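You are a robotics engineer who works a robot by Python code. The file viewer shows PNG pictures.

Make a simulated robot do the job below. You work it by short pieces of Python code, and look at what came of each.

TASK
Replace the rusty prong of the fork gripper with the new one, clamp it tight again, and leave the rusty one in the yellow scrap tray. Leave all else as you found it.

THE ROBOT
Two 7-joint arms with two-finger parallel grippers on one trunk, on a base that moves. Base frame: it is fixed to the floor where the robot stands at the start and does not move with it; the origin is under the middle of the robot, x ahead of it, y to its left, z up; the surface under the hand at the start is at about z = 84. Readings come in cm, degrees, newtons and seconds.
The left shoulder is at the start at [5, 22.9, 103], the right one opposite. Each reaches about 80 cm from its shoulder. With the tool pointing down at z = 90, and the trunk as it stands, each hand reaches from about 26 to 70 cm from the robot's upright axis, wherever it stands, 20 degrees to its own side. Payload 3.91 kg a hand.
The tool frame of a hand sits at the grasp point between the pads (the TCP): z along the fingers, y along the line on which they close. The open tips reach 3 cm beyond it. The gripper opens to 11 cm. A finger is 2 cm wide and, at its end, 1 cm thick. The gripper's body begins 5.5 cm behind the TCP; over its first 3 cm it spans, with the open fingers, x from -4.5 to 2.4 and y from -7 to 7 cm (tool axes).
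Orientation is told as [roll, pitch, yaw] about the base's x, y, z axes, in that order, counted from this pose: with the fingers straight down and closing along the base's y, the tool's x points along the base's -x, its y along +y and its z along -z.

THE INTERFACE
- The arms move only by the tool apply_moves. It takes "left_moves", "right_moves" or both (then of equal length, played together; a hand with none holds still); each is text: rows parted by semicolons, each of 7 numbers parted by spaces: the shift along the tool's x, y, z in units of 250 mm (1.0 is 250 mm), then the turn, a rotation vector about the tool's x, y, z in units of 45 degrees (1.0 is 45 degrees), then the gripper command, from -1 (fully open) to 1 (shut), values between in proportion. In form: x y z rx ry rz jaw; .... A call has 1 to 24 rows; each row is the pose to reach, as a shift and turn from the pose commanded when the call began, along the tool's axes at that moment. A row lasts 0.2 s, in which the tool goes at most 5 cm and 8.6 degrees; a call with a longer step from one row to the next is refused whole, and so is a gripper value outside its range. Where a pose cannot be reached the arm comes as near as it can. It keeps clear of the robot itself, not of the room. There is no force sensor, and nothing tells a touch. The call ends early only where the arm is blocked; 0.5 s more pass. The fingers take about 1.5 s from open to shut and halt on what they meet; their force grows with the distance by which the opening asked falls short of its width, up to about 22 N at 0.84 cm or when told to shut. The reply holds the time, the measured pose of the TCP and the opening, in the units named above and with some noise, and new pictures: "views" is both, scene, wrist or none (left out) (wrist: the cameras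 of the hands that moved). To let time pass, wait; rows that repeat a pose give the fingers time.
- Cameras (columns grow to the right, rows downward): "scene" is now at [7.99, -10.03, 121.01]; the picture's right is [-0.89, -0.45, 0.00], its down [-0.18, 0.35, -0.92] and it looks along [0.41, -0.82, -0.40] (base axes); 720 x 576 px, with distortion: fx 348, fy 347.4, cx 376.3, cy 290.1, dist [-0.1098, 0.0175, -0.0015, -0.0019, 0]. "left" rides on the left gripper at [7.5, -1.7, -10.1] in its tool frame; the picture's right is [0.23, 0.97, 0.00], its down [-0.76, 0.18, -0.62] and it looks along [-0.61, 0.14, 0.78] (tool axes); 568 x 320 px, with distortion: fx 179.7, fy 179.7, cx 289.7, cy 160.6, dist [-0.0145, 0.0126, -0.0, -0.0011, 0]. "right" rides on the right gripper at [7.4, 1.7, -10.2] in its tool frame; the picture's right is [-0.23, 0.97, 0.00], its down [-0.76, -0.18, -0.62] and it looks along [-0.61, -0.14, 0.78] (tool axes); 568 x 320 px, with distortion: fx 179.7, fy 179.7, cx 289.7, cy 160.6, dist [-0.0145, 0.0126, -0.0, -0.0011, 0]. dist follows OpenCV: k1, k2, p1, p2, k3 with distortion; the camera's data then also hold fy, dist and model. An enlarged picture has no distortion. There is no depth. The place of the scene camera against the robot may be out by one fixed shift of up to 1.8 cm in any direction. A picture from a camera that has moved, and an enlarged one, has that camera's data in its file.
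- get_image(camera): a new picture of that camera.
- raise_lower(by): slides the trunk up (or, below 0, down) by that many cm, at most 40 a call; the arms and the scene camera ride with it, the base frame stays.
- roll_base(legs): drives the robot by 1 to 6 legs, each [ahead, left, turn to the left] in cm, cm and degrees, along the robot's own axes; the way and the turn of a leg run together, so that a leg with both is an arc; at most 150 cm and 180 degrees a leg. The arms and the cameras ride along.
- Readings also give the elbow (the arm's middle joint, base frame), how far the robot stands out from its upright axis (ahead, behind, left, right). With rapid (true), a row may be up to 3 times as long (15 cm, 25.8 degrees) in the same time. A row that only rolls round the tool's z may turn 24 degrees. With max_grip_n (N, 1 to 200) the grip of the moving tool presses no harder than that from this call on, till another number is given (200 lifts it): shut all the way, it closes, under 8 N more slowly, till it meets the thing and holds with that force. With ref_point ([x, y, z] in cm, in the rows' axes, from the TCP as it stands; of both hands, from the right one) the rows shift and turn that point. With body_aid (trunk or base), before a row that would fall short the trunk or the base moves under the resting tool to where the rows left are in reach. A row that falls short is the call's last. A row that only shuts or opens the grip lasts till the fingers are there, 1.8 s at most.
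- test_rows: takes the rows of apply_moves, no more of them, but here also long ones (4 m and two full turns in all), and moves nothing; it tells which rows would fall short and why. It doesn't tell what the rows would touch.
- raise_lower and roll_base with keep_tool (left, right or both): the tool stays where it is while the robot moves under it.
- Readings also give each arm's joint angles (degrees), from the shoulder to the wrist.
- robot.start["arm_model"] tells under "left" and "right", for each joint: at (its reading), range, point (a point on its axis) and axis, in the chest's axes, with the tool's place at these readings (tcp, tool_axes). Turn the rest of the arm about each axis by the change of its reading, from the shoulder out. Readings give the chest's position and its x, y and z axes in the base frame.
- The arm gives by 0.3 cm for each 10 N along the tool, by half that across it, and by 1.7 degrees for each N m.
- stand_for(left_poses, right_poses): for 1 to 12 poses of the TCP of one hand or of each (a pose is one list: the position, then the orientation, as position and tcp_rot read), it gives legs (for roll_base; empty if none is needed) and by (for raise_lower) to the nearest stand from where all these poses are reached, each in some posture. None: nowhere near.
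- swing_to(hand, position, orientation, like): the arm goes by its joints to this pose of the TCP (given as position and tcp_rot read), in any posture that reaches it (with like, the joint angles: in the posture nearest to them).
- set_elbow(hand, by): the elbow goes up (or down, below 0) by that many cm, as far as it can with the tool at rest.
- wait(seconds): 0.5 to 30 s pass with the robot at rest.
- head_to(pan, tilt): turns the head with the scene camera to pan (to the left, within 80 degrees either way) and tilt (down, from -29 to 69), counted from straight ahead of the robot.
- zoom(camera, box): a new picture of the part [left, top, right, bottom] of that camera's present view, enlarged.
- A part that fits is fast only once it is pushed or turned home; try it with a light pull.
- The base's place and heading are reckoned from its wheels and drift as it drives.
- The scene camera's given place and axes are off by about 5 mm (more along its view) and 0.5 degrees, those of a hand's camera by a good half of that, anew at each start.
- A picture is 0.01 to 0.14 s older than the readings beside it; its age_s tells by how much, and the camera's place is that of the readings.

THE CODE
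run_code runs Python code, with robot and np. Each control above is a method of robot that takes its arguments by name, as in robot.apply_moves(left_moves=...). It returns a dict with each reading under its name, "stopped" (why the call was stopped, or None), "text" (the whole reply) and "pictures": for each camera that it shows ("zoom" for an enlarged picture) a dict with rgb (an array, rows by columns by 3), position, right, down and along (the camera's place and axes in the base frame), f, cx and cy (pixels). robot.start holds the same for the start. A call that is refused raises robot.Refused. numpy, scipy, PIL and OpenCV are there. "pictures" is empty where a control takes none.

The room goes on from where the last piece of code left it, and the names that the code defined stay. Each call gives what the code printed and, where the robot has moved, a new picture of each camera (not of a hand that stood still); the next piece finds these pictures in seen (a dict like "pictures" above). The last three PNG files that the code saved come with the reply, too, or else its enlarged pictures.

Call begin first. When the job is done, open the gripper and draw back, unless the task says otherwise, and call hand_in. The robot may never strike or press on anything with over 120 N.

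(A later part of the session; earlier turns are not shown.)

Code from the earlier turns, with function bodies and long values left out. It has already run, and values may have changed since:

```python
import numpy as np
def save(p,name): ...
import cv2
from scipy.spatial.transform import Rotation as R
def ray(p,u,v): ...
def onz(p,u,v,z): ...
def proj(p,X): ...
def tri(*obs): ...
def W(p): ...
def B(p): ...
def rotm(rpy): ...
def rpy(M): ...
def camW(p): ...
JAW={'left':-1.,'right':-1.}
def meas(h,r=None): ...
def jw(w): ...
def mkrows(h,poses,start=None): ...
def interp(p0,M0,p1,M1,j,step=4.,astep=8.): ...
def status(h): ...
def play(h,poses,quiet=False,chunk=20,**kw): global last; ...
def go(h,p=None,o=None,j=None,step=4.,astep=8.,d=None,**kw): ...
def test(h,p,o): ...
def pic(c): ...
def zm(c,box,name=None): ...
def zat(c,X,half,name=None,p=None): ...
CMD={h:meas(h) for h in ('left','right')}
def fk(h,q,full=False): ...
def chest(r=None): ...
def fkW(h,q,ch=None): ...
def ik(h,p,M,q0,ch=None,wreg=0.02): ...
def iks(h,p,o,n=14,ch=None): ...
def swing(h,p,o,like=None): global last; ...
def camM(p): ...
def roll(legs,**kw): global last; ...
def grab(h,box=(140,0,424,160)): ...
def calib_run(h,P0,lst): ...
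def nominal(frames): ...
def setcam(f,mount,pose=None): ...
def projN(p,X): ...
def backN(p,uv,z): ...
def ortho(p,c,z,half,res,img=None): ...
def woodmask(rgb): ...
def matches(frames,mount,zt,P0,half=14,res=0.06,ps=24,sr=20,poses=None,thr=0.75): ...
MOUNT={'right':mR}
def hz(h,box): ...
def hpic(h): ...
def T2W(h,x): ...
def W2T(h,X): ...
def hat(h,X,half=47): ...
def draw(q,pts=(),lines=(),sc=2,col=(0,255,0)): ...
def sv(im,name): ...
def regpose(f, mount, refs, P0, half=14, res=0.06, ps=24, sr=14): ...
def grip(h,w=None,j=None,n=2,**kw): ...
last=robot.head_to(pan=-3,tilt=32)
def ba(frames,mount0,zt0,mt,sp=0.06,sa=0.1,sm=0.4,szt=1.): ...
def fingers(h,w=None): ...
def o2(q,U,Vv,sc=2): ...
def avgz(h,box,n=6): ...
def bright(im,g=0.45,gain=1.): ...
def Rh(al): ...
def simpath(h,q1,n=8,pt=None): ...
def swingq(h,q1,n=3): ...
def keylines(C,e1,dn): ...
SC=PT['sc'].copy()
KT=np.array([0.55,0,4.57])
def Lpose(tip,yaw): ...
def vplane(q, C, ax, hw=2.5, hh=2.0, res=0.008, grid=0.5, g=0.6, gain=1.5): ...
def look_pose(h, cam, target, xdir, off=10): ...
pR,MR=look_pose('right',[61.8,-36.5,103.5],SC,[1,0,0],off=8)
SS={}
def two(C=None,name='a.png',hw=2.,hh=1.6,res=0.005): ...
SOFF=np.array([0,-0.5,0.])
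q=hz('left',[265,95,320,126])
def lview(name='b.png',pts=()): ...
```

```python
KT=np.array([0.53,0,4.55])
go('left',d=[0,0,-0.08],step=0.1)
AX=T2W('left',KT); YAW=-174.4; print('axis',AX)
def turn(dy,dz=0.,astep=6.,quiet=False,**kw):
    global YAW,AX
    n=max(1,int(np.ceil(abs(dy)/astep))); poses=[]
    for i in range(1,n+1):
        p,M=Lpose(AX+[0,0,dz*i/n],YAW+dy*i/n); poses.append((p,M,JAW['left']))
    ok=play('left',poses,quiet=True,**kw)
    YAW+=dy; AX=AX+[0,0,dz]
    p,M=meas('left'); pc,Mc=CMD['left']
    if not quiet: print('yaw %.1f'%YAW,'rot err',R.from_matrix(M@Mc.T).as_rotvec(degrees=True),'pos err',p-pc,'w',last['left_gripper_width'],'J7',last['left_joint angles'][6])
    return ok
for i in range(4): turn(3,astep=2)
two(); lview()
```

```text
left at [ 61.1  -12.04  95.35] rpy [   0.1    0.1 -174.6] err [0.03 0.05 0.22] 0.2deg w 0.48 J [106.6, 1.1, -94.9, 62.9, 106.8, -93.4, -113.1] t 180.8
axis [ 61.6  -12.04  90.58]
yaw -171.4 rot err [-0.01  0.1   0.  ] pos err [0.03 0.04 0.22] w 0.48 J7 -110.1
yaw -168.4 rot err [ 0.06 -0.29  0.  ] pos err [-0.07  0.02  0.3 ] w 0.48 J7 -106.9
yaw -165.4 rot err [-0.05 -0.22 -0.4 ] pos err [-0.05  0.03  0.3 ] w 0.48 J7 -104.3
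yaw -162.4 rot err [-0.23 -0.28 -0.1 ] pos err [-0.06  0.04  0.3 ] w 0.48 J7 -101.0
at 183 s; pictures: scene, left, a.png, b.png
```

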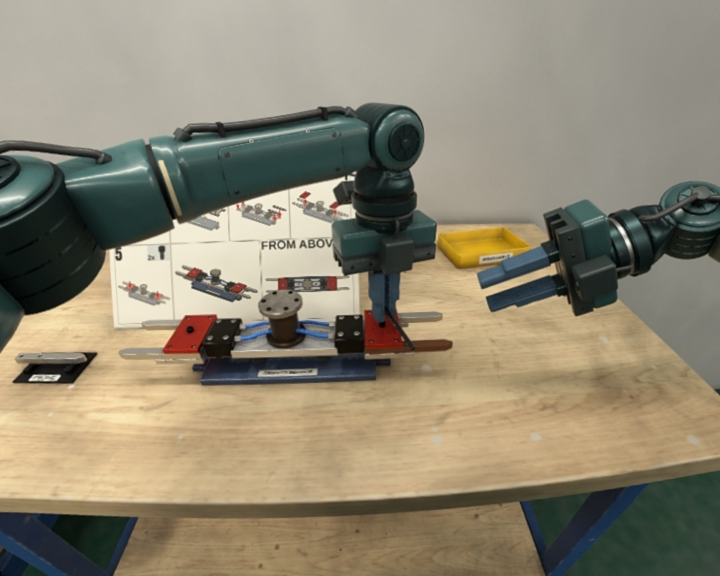

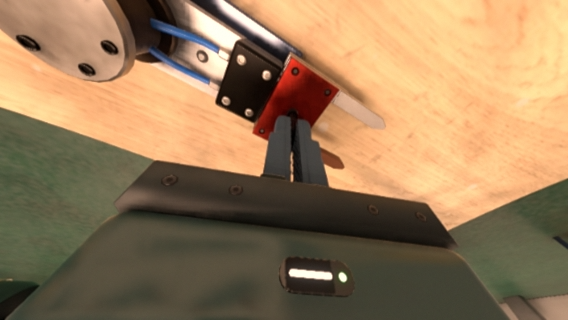

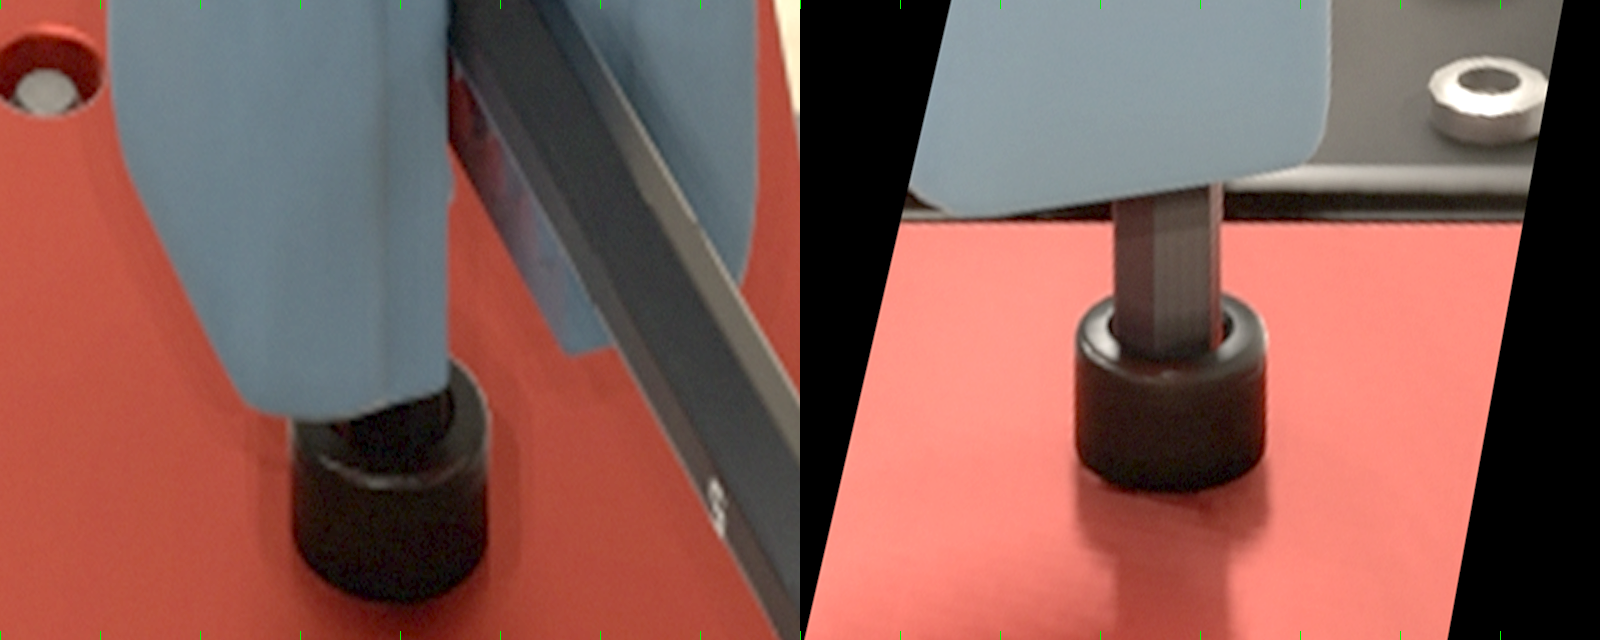

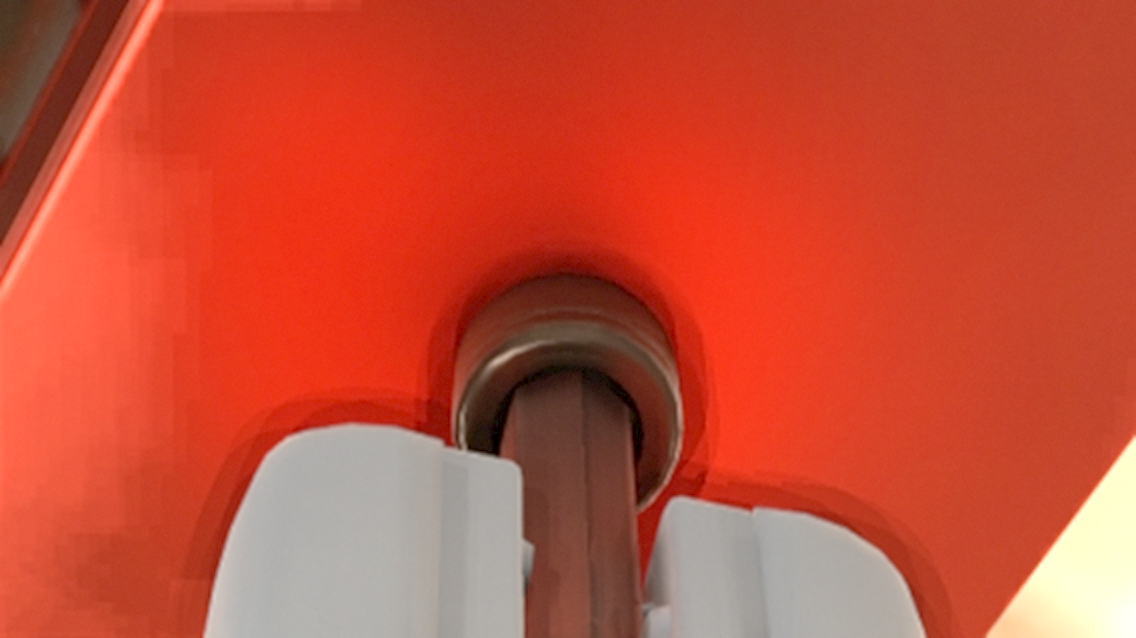

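```python
turn(0,0.12)
for i in range(8):
    turn(4,astep=2)
    if last['left_gripper_width']>0.6: break
two(); lview()
```

```text
yaw -162.4 rot err [-0.23 -0.28 -0.1 ] pos err [-0.06  0.04  0.19] w 0.48 J7 -101.0
yaw -158.4 rot err [ 0.04 -0.09 -0.2 ] pos err [ 0.08 -0.03  0.05] w 0.48 J7 -97.6
yaw -154.4 rot err [ 0.13 -0.05  0.3 ] pos err [ 0.06 -0.04  0.05] w 0.48 J7 -93.2
yaw -150.4 rot err [ 0.01 -0.22 -0.2 ] pos err [-0.01  0.    0.12] w 0.48 J7 -89.7
yaw -146.4 rot err [-0.06 -0.28 -0.  ] pos err [-0.02 -0.    0.12] w 0.48 J7 -85.5
yaw -142.4 rot err [-0.14  0.02  0.1 ] pos err [ 0.14 -0.01  0.19] w 0.48 J7 -81.6
yaw -138.4 rot err [-0.15 -0.13 -0.2 ] pos err [0.12 0.   0.19] w 0.48 J7 -77.9
yaw -134.4 rot err [-0.14 -0.43 -0.  ] pos err [ 0.11 -0.    0.19] w 0.48 J7 -73.6
yaw -130.4 rot err [-0.14 -0.01  0.2 ] pos err [ 0.06  0.05 -0.  ] w 0.48 J7 -69.8
at 189 s; pictures: scene, left, a.png, b.png
```

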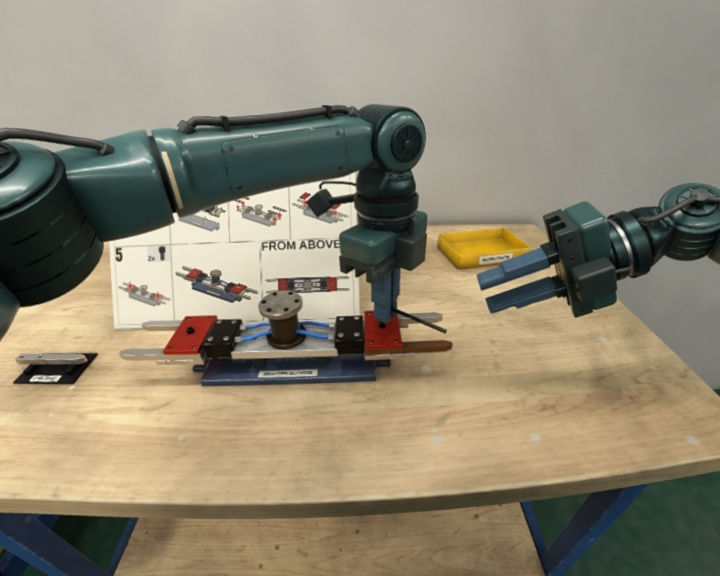

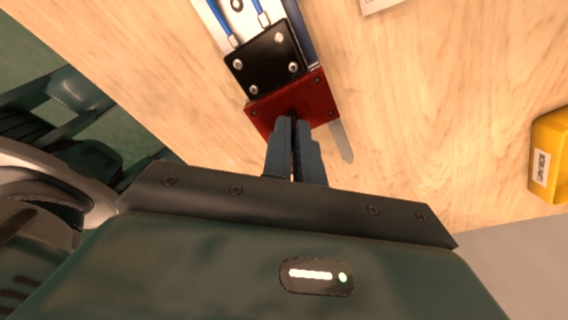

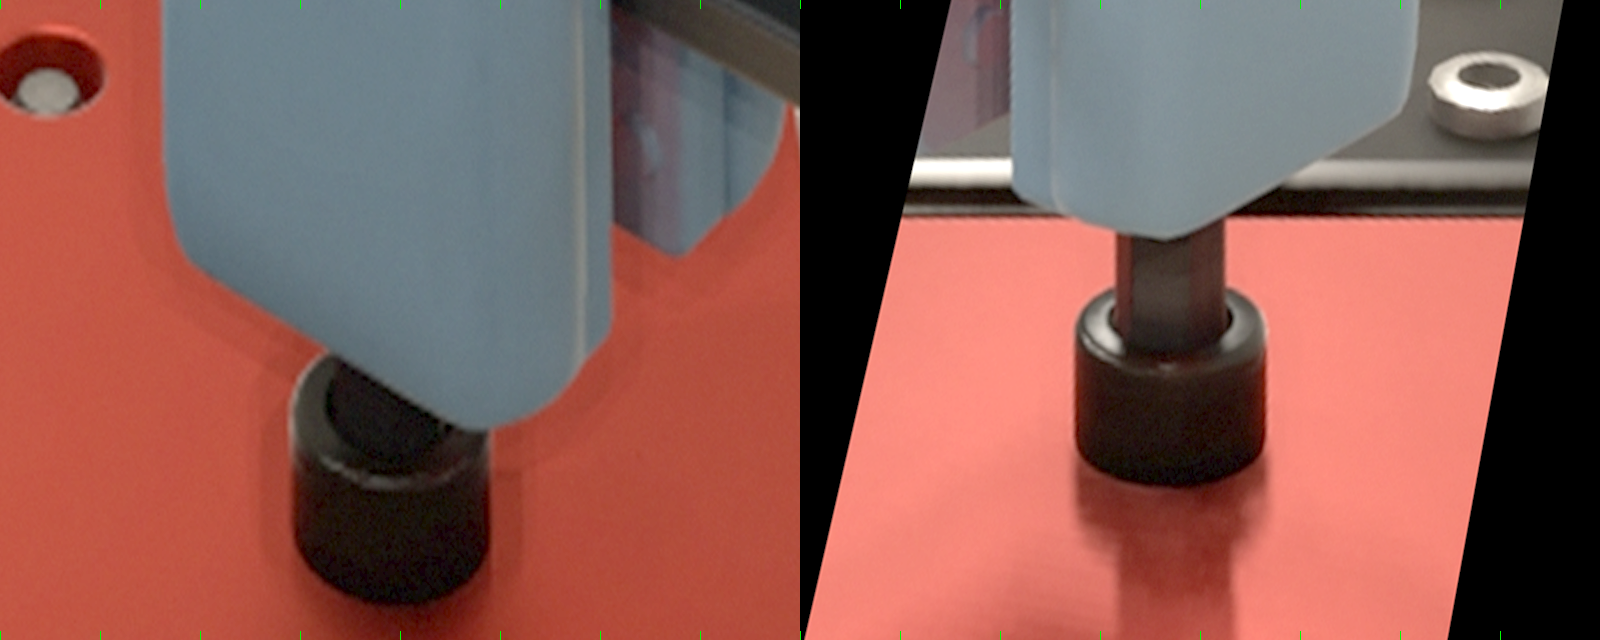

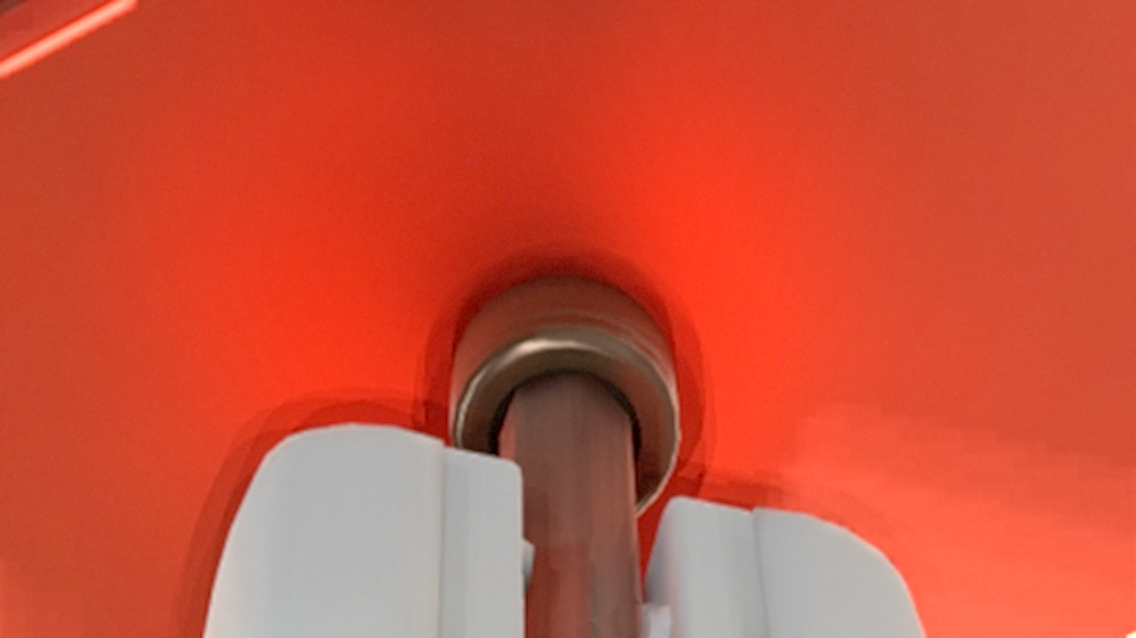

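```python
for dy in (46,45,45,30,30):
    if not turn(dy,dz=dy/3600.): break
two(); lview()
```

```text
yaw -84.4 rot err [ 0.1   0.01 -0.1 ] pos err [-0.04  0.01 -0.03] w 0.48 J7 -25.5
yaw -39.4 rot err [-0.19 -0.23  0.1 ] pos err [0.02 0.08 0.19] w 0.48 J7 17.8
yaw 5.6 rot err [-0.31  0.07  0.  ] pos err [-0.05  0.12  0.12] w 0.48 J7 60.4
yaw 35.6 rot err [-0.04  0.22 -0.  ] pos err [0.07 0.11 0.16] w 0.48 J7 89.4
yaw 65.6 rot err [0.08 0.18 0.  ] pos err [-0.09  0.03  0.15] w 0.48 J7 118.4
at 198 s; pictures: scene, left, a.png, b.png
```

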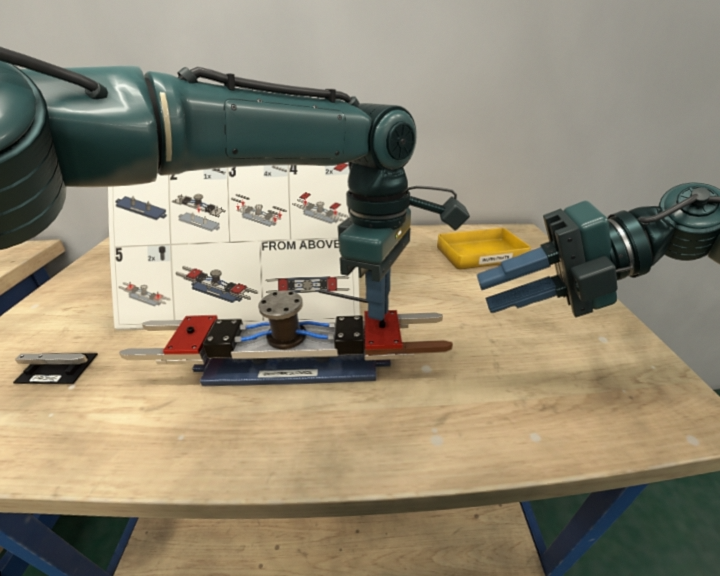

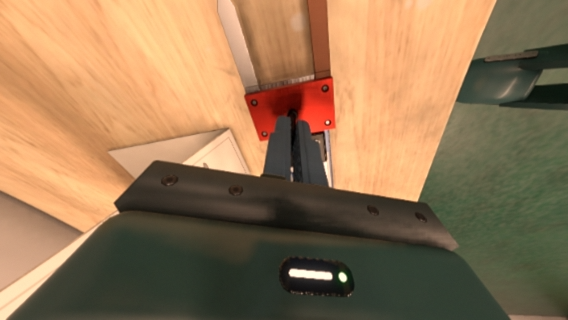

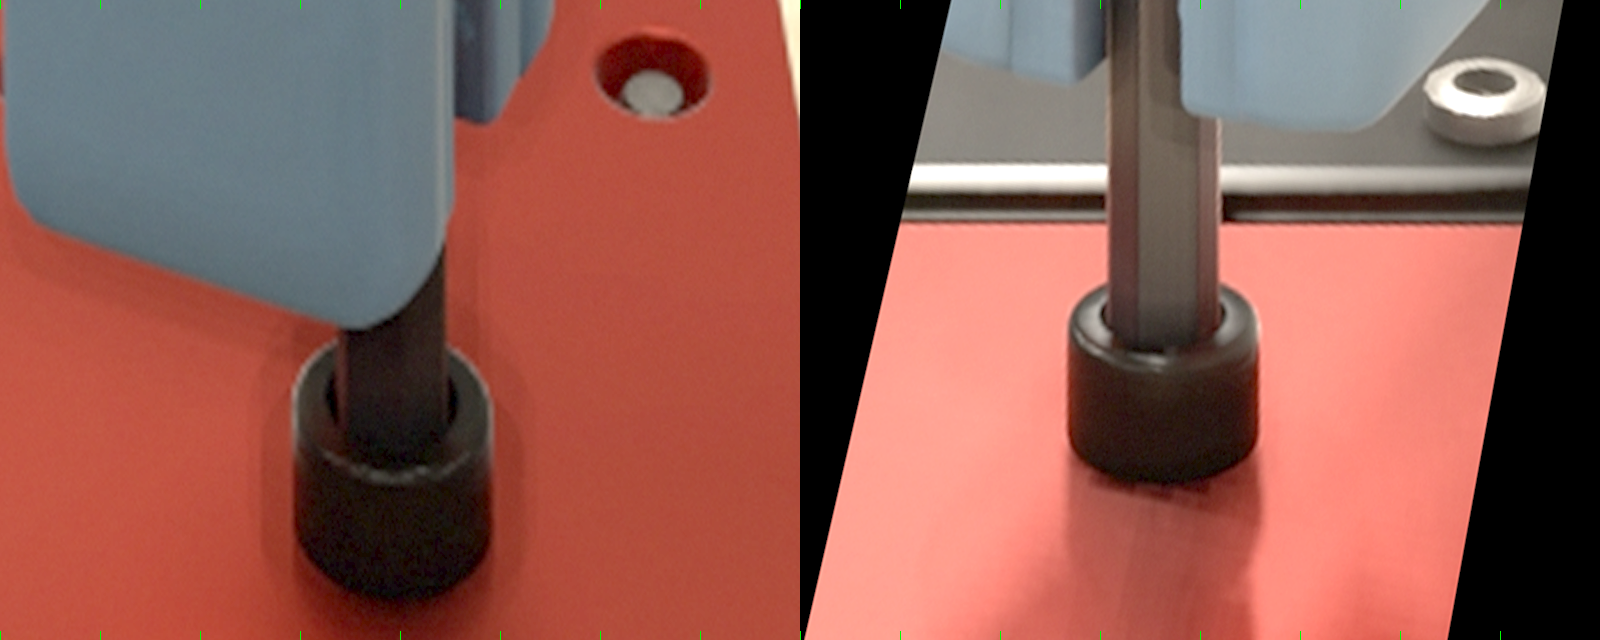

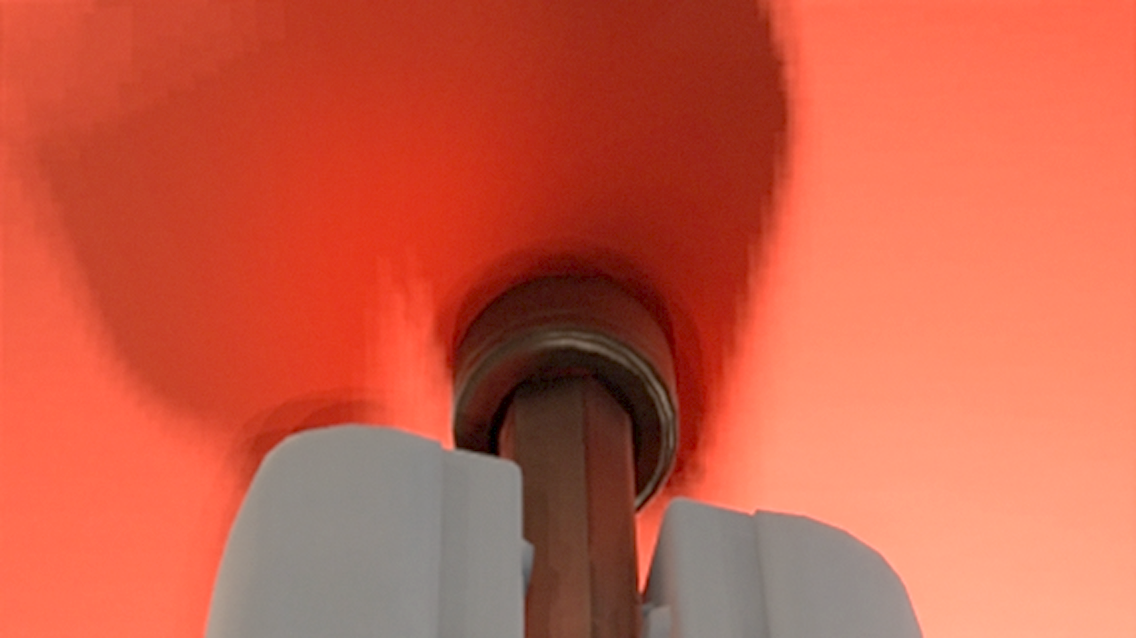

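```python
turn(30,dz=30/3600.)
TOTAL=270.
go('left',d=[0,0,1.0],step=0.25)
two(name='c.png')
go('left',d=[0,0,2],step=1)
go('left',*Lpose(AX+[0,0,3],-54.4),quiet=True)
go('left',*Lpose(AX+[0,0,3],-204.4))
def hexview(C,name=None,n=4):
    u,v=proj(hpic('left'),C); q=avgz('left',[u-24,v-14,u+24,v+14],n)
    im=bright(ortho(q,C,C[2],0.9,0.002)[0],0.6,3)
    if name: sv(im,name)
    return im
hexview(SC+[-0.1,0,0],'a.png');
```

```text
yaw 95.6 rot err [-0.12  0.19 -0.  ] pos err [0.   0.13 0.06] w 0.48 J7 148.2
left at [ 61.58 -11.48  96.35] rpy [ 0.1  0.1 95.5] err [0.03 0.04 0.04] 0.2deg w 0.48 J [121.3, -3.0, -120.0, 61.4, 132.9, -81.5, 147.8] t 200.1
left at [ 61.45 -11.42  98.31] rpy [ 0.1  0.1 95.5] err [-0.1   0.09 -0.  ] 0.2deg w 0.48 J [122.4, -3.2, -118.7, 59.4, 133.3, -84.4, 147.1] t 200.9
left at [ 61.07 -11.79  98.32] rpy [ -0.1   0.1 155.4] err [-0.05  0.03  0.01] 0.2deg w 0.48 J [106.8, 0.6, -89.5, 60.5, 104.1, -98.8, -143.7] t 209.4
at 209 s; pictures: scene, left, c.png, a.png
```

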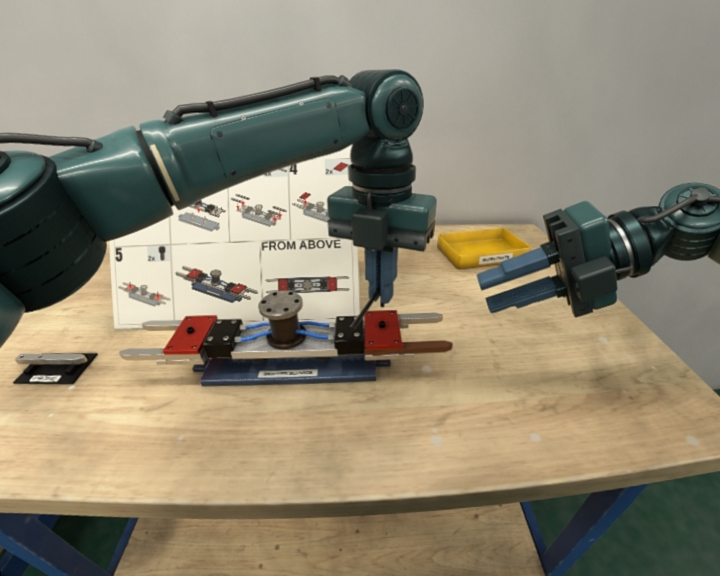

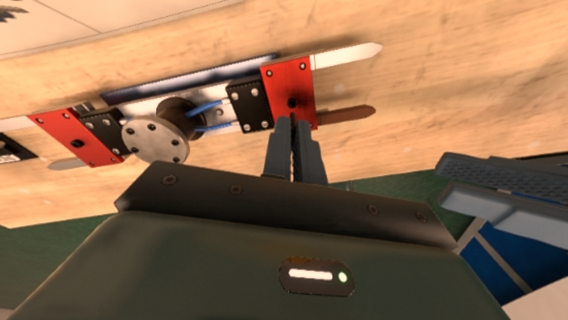

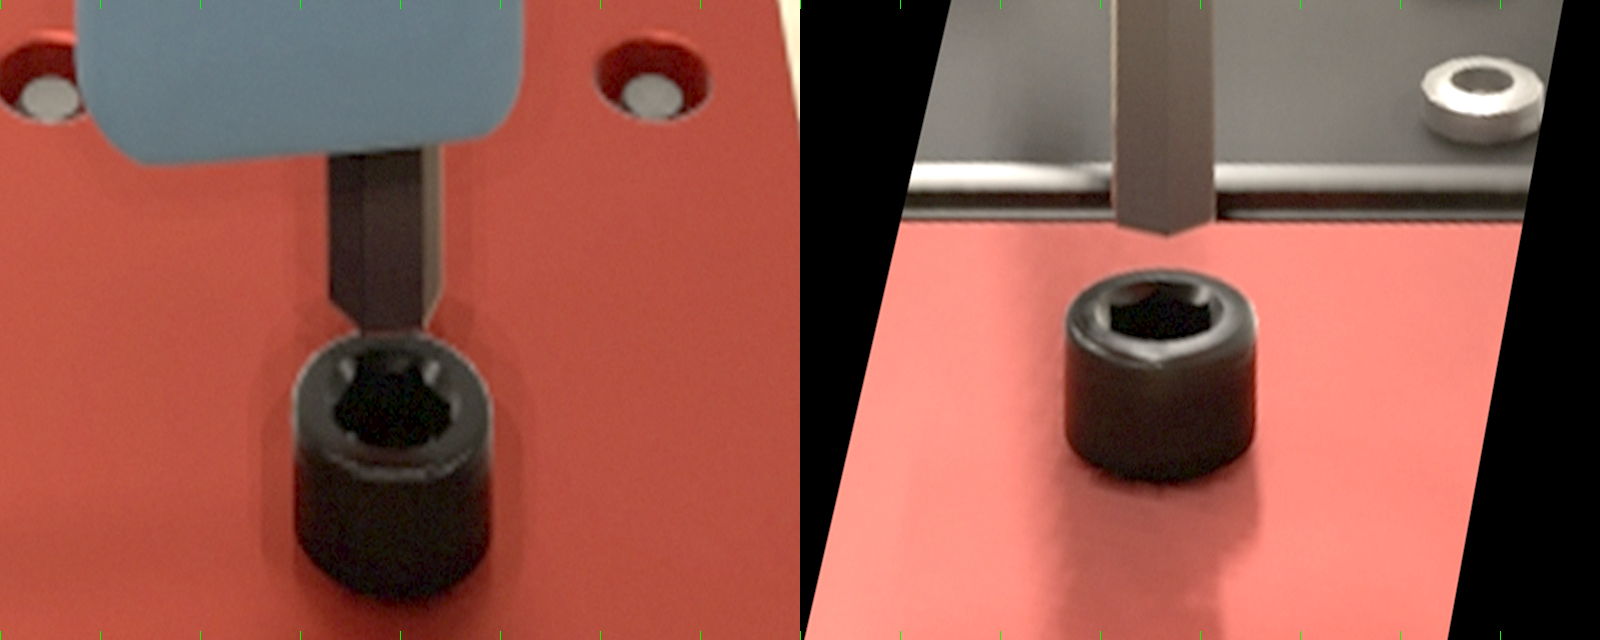

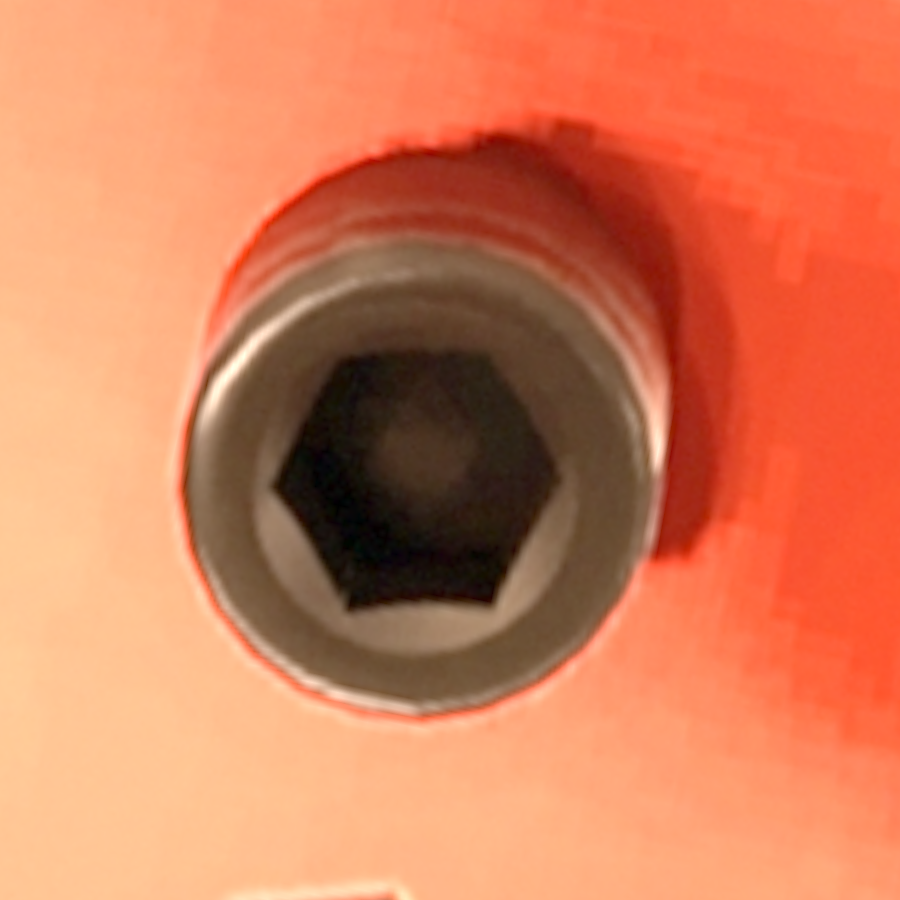

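```python
print(AX)
YAW=-207.8
go('left',*Lpose(AX+[-0.03,0,0.6],YAW),step=0.6)
two(); lview();
```

```text
[ 61.6  -12.04  90.76]
left at [ 61.03 -11.76  96.01] rpy [  0.   -0.3 152.3] err [-0.08  0.03  0.1 ] 0.3deg w 0.48 J [104.2, 1.3, -89.9, 62.4, 102.6, -97.1, -145.9] t 210.8
at 211 s; pictures: scene, left, a.png, b.png
```

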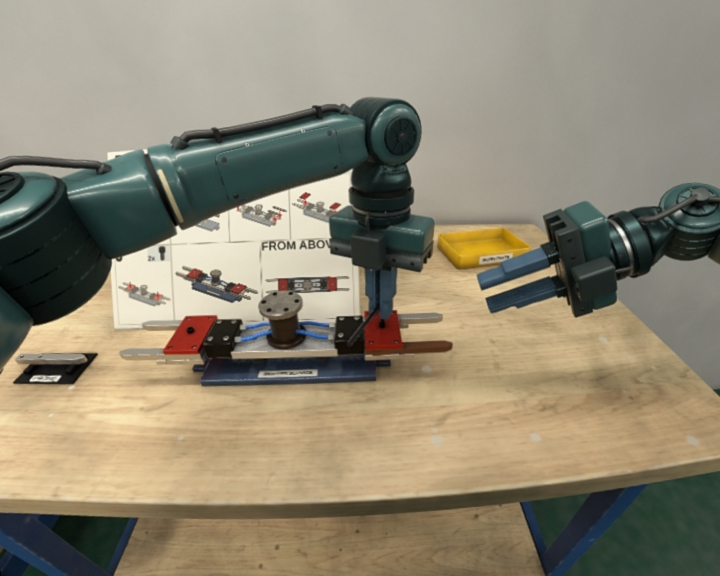

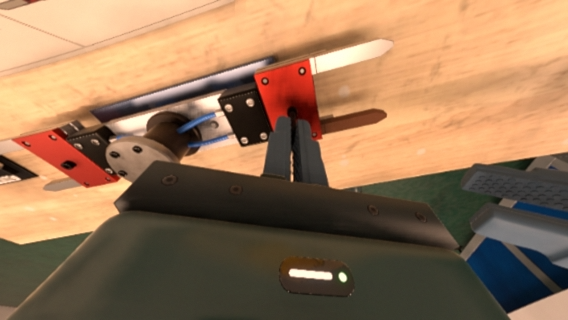

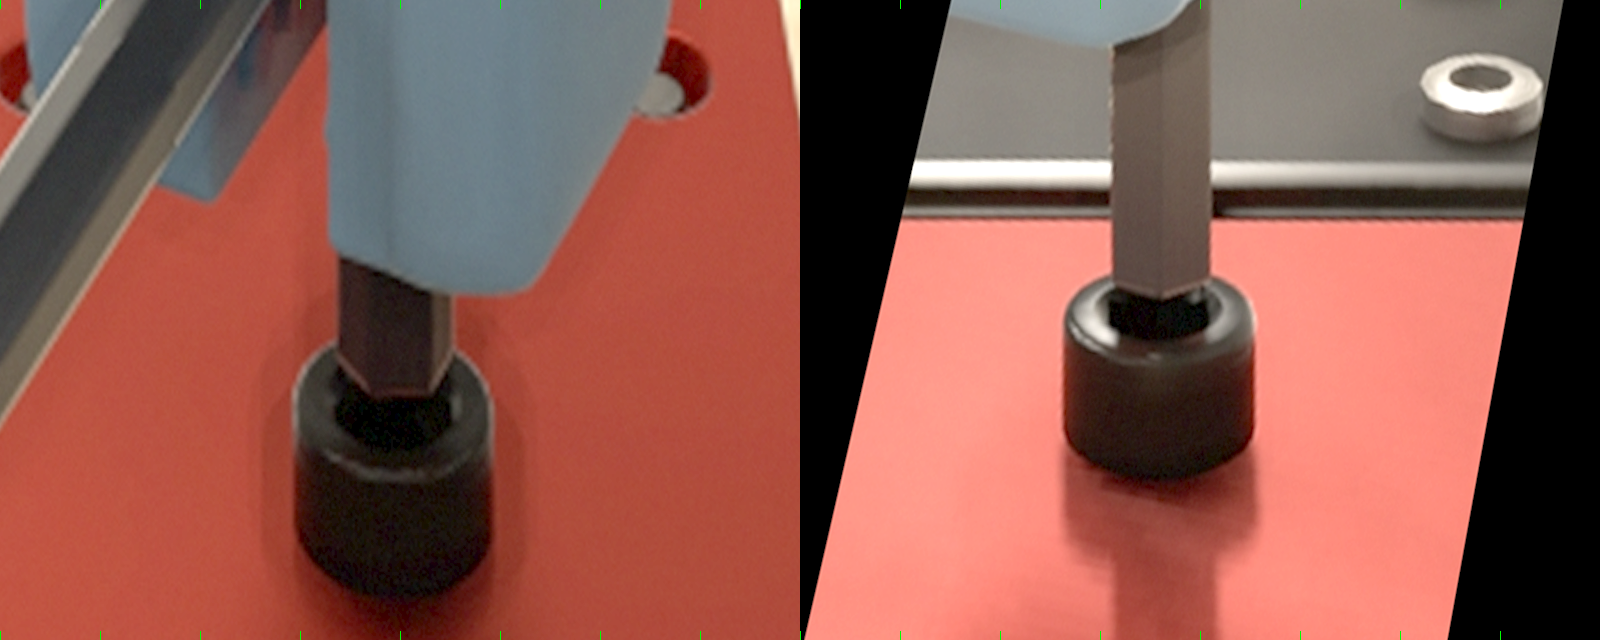

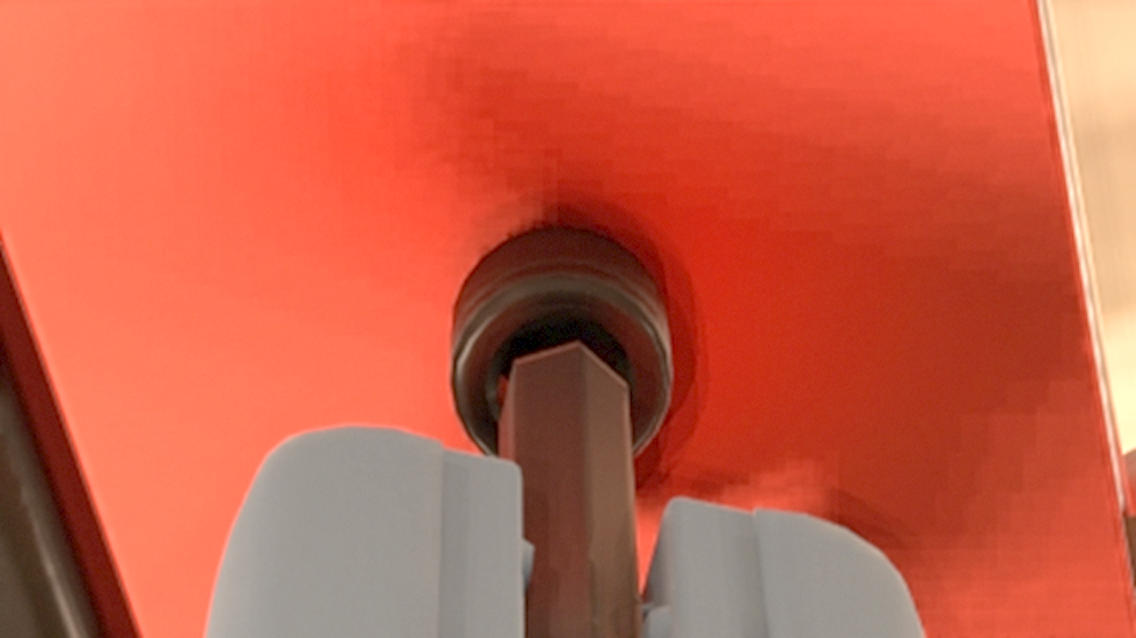

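```python
AX=AX+[-0.03,0,0]
def headrow():
    q=hz('left',[265,95,320,126]); im=q['rgb'].astype(float)
    col=im[:,272:296].mean(1); red=col[:,0]; ref=np.median(red[60:85])
    d=np.diff(cv2.GaussianBlur(red.reshape(-1,1),(0,0),1.0).ravel())
    # the edge of the head against the red plate
    ratio=col[:,1]/np.maximum(col[:,0],1); k=95+np.argmin(d[95:150]/np.maximum(red[95:150],10))
    return 2*k+1,q
go('left',*Lpose(AX,YAW),step=0.12)
hr,q1_=headrow(); print('headrow',hr)
two(name='c.png')
if hr>262:
    for dy in (63.4,60,60,60,60):
        if not turn(dy,dz=dy/3600.): break
    TOTAL+=300
    hr,q2_=headrow(); print('headrow',hr)
    two(); sv(bright(np.hstack([q1_['rgb'],q2_['rgb']]),0.6,1.3),'b.png')
```

```text
left at [ 61.14 -11.86  95.33] rpy [  0.   -0.2 152.4] err [ 0.03 -0.07  0.02] 0.3deg w 0.48 J [103.6, 1.5, -90.1, 62.9, 102.2, -96.6, -145.6] t 212.2
headrow 273
yaw -144.4 rot err [ 0.14 -0.02  0.  ] pos err [0.07 0.01 0.03] w 0.48 J7 -82.6
yaw -84.4 rot err [-0.09 -0.11  0.3 ] pos err [0.01 0.09 0.03] w 0.48 J7 -24.7
yaw -24.4 rot err [ 0.1  -0.26  0.  ] pos err [-0.04  0.02  0.2 ] w 0.48 J7 33.3
yaw 35.6 rot err [0.19 0.26 0.1 ] pos err [ 0.05 -0.01  0.07] w 0.48 J7 90.9
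yaw 95.6 rot err [0.19 0.12 0.  ] pos err [-0.09  0.01  0.15] w 0.48 J7 149.3
headrow 253
at 224 s; pictures: scene, left, c.png, a.png, b.png
```

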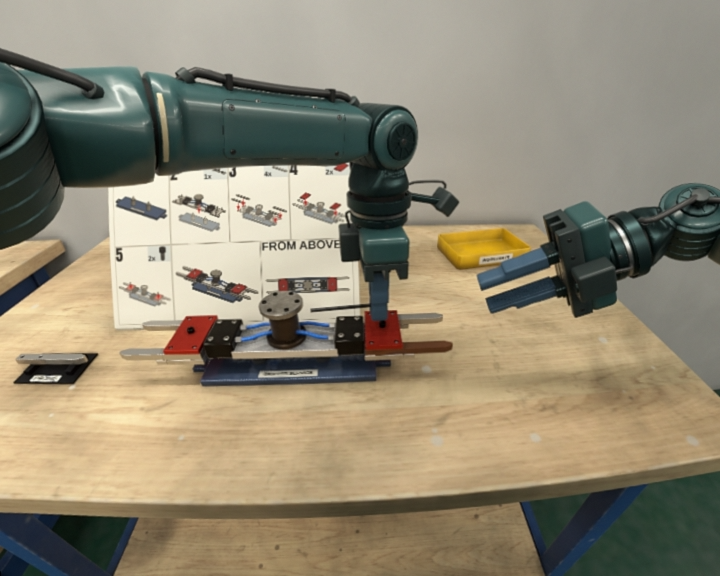

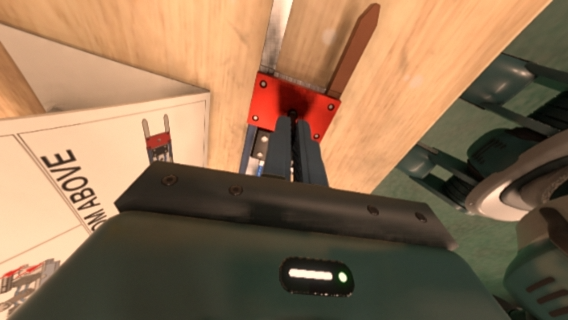

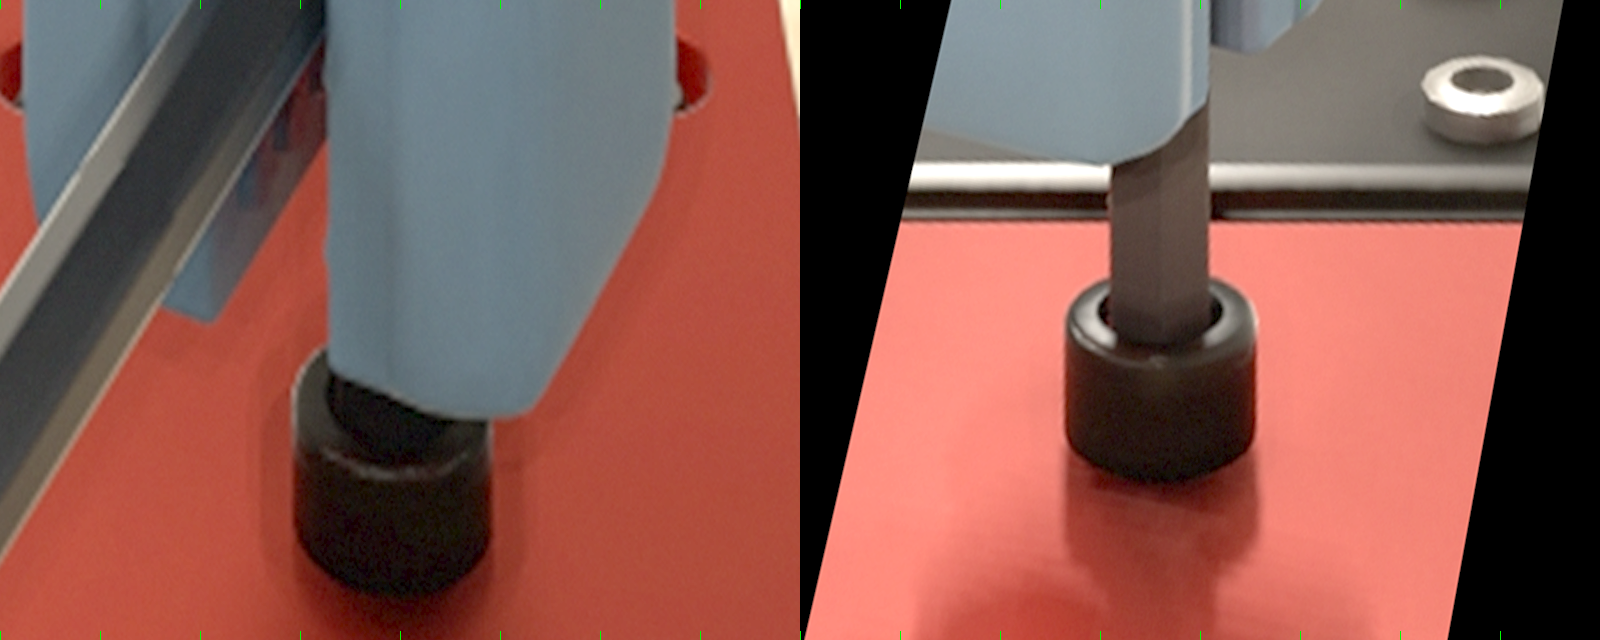

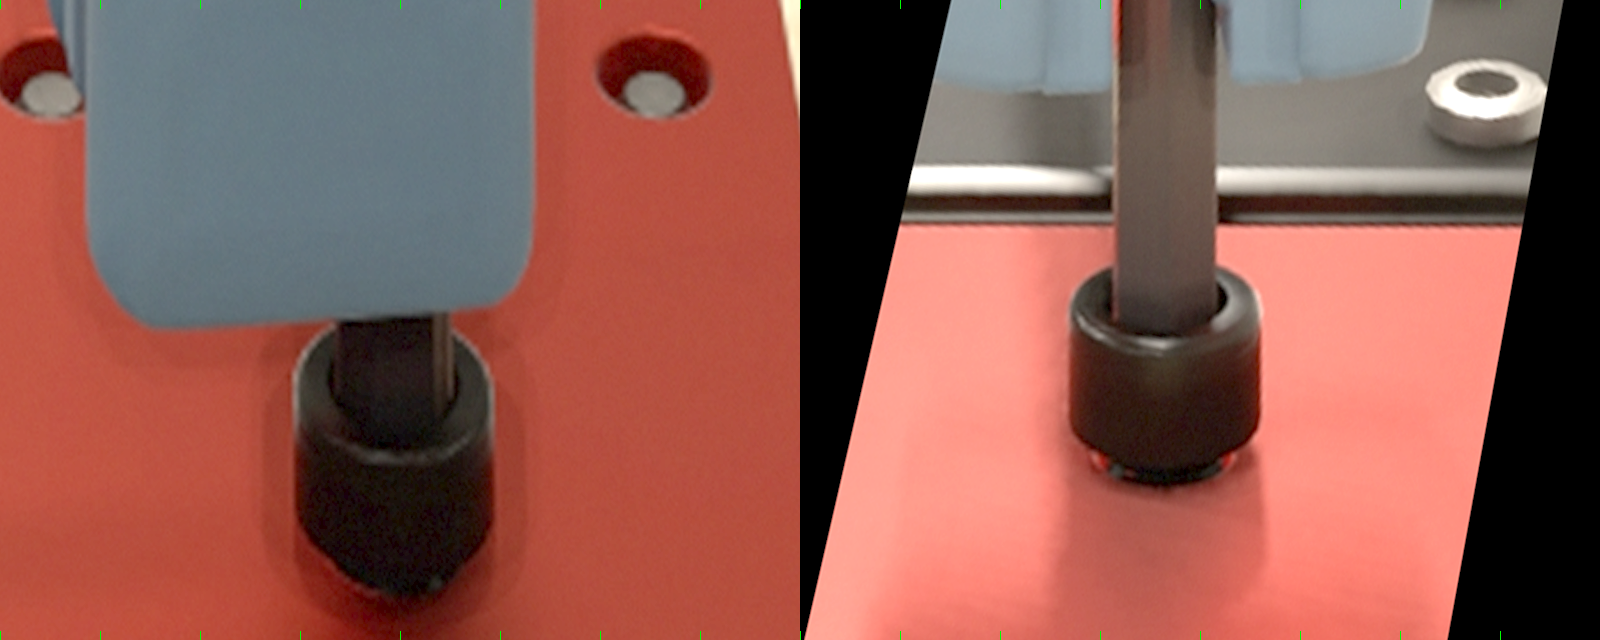

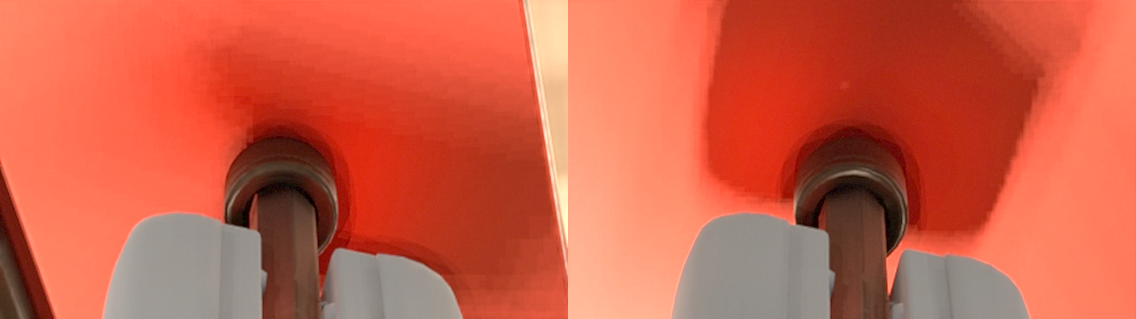

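```python
def rside(C=None,hw=1.1,hh=1.3,res=0.005):
    C=SC+[-0.15,0,0.3] if C is None else C
    return vplane(hat('right',C,24),C,[1,0,0],hw,hh,res)
def lift_key(h=0.9):
    go('left',d=[0,0,h],step=0.25,quiet=True)
def rewind(y1,h=0.9):
    global YAW
    n=int(np.ceil(abs(y1-YAW)/8.)); poses=[(*Lpose(AX+[0,0,h],YAW+(y1-YAW)*i/n),JAW['left']) for i in range(1,n+1)]
    ok=play('left',poses,quiet=True); YAW=y1; return ok
def unstroke():
    global TOTAL
    turn(-3.4,quiet=True)
    lift_key(); a=rside()
    if not rewind(-207.8): return None
    go('left',*Lpose(AX+[0,0,0.55],YAW),step=0.2,quiet=True); b=rside()
    go('left',*Lpose(AX,YAW),step=0.12,quiet=True); c=rside(); print('in: z err',meas('left')[0][2]-CMD['left'][0][2])
    for dy in (103.4,100,100):
        if not turn(dy,dz=dy/3600.*0.99): return None
    TOTAL+=300
    return np.hstack([a,b,c,rside()])
rows=[unstroke() for i in range(2)]
sv(np.vstack(rows),'a.png'); print(TOTAL,AX)
```

```text
in: z err 0.05132635297080412
yaw -104.4 rot err [ 0.19 -0.05  0.  ] pos err [-0.04 -0.1   0.07] w 0.48 J7 -44.3
yaw -4.4 rot err [-0.11 -0.09  0.2 ] pos err [ 0.06 -0.    0.18] w 0.48 J7 52.7
yaw 95.6 rot err [ 0.13 -0.29  0.1 ] pos err [0.03 0.03 0.13] w 0.48 J7 149.8
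in: z err -0.012108647029208441
yaw -104.4 rot err [-0.05 -0.19 -0.  ] pos err [-0.04  0.01  0.03] w 0.48 J7 -43.8
yaw -4.4 rot err [ 0.08 -0.21  0.2 ] pos err [-0.03  0.03  0.07] w 0.48 J7 53.2
yaw 95.6 rot err [-0.22  0.18  0.2 ] pos err [-0.03 -0.01  0.05] w 0.48 J7 150.3
1170.0 [ 61.57 -12.04  91.02]
at 271 s; pictures: scene, a.png
```

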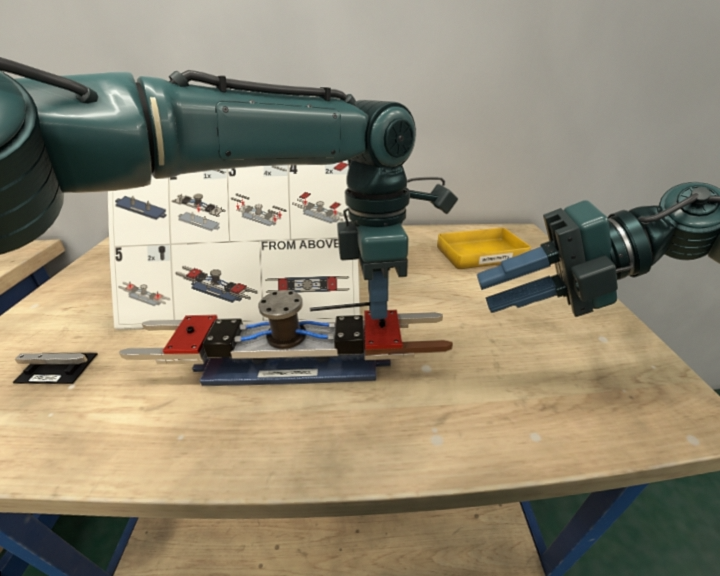

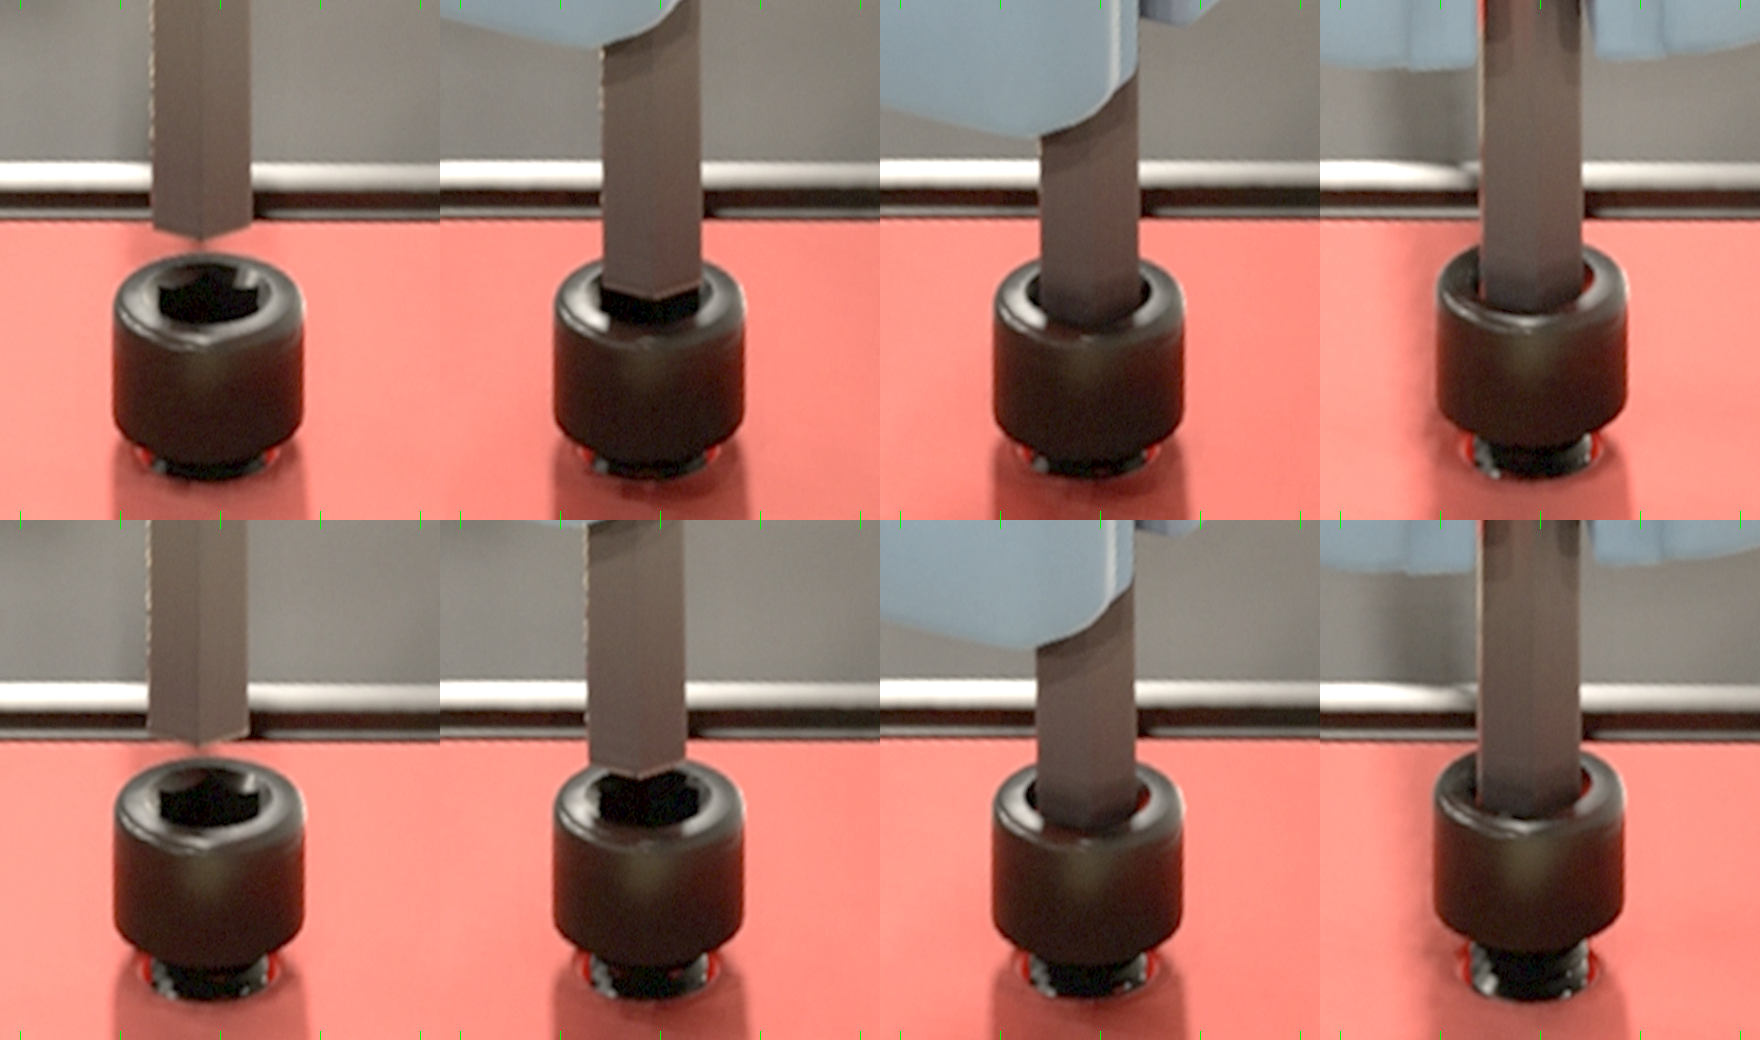

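```python
AX=AX+[0.02,0,0]
rows=[unstroke() for i in range(2)]
sv(np.vstack(rows),'a.png'); print(TOTAL,AX)
```

```text
in: z err -0.005543647029213616
yaw -104.4 rot err [ 0.24 -0.27  0.2 ] pos err [-0.12  0.05  0.09] w 0.48 J7 -43.8
yaw -4.4 rot err [-0.21 -0.08  0.2 ] pos err [-0.06 -0.09  0.2 ] w 0.48 J7 53.4
yaw 95.6 rot err [-0.09 -0.11  0.  ] pos err [-0.07  0.15  0.1 ] w 0.48 J7 150.7
in: z err 0.10102135297077552
yaw -104.4 rot err [-0.17  0.15  0.2 ] pos err [-0.   -0.06  0.  ] w 0.48 J7 -44.1
yaw -4.4 rot err [-0.01 -0.2   0.2 ] pos err [-0.01  0.06  0.07] w 0.48 J7 53.3
yaw 95.6 rot err [ 0.12 -0.19  0.3 ] pos err [-0.04  0.06  0.12] w 0.48 J7 151.3
1770.0 [ 61.59 -12.04  91.18]
at 318 s; pictures: scene, a.png
```

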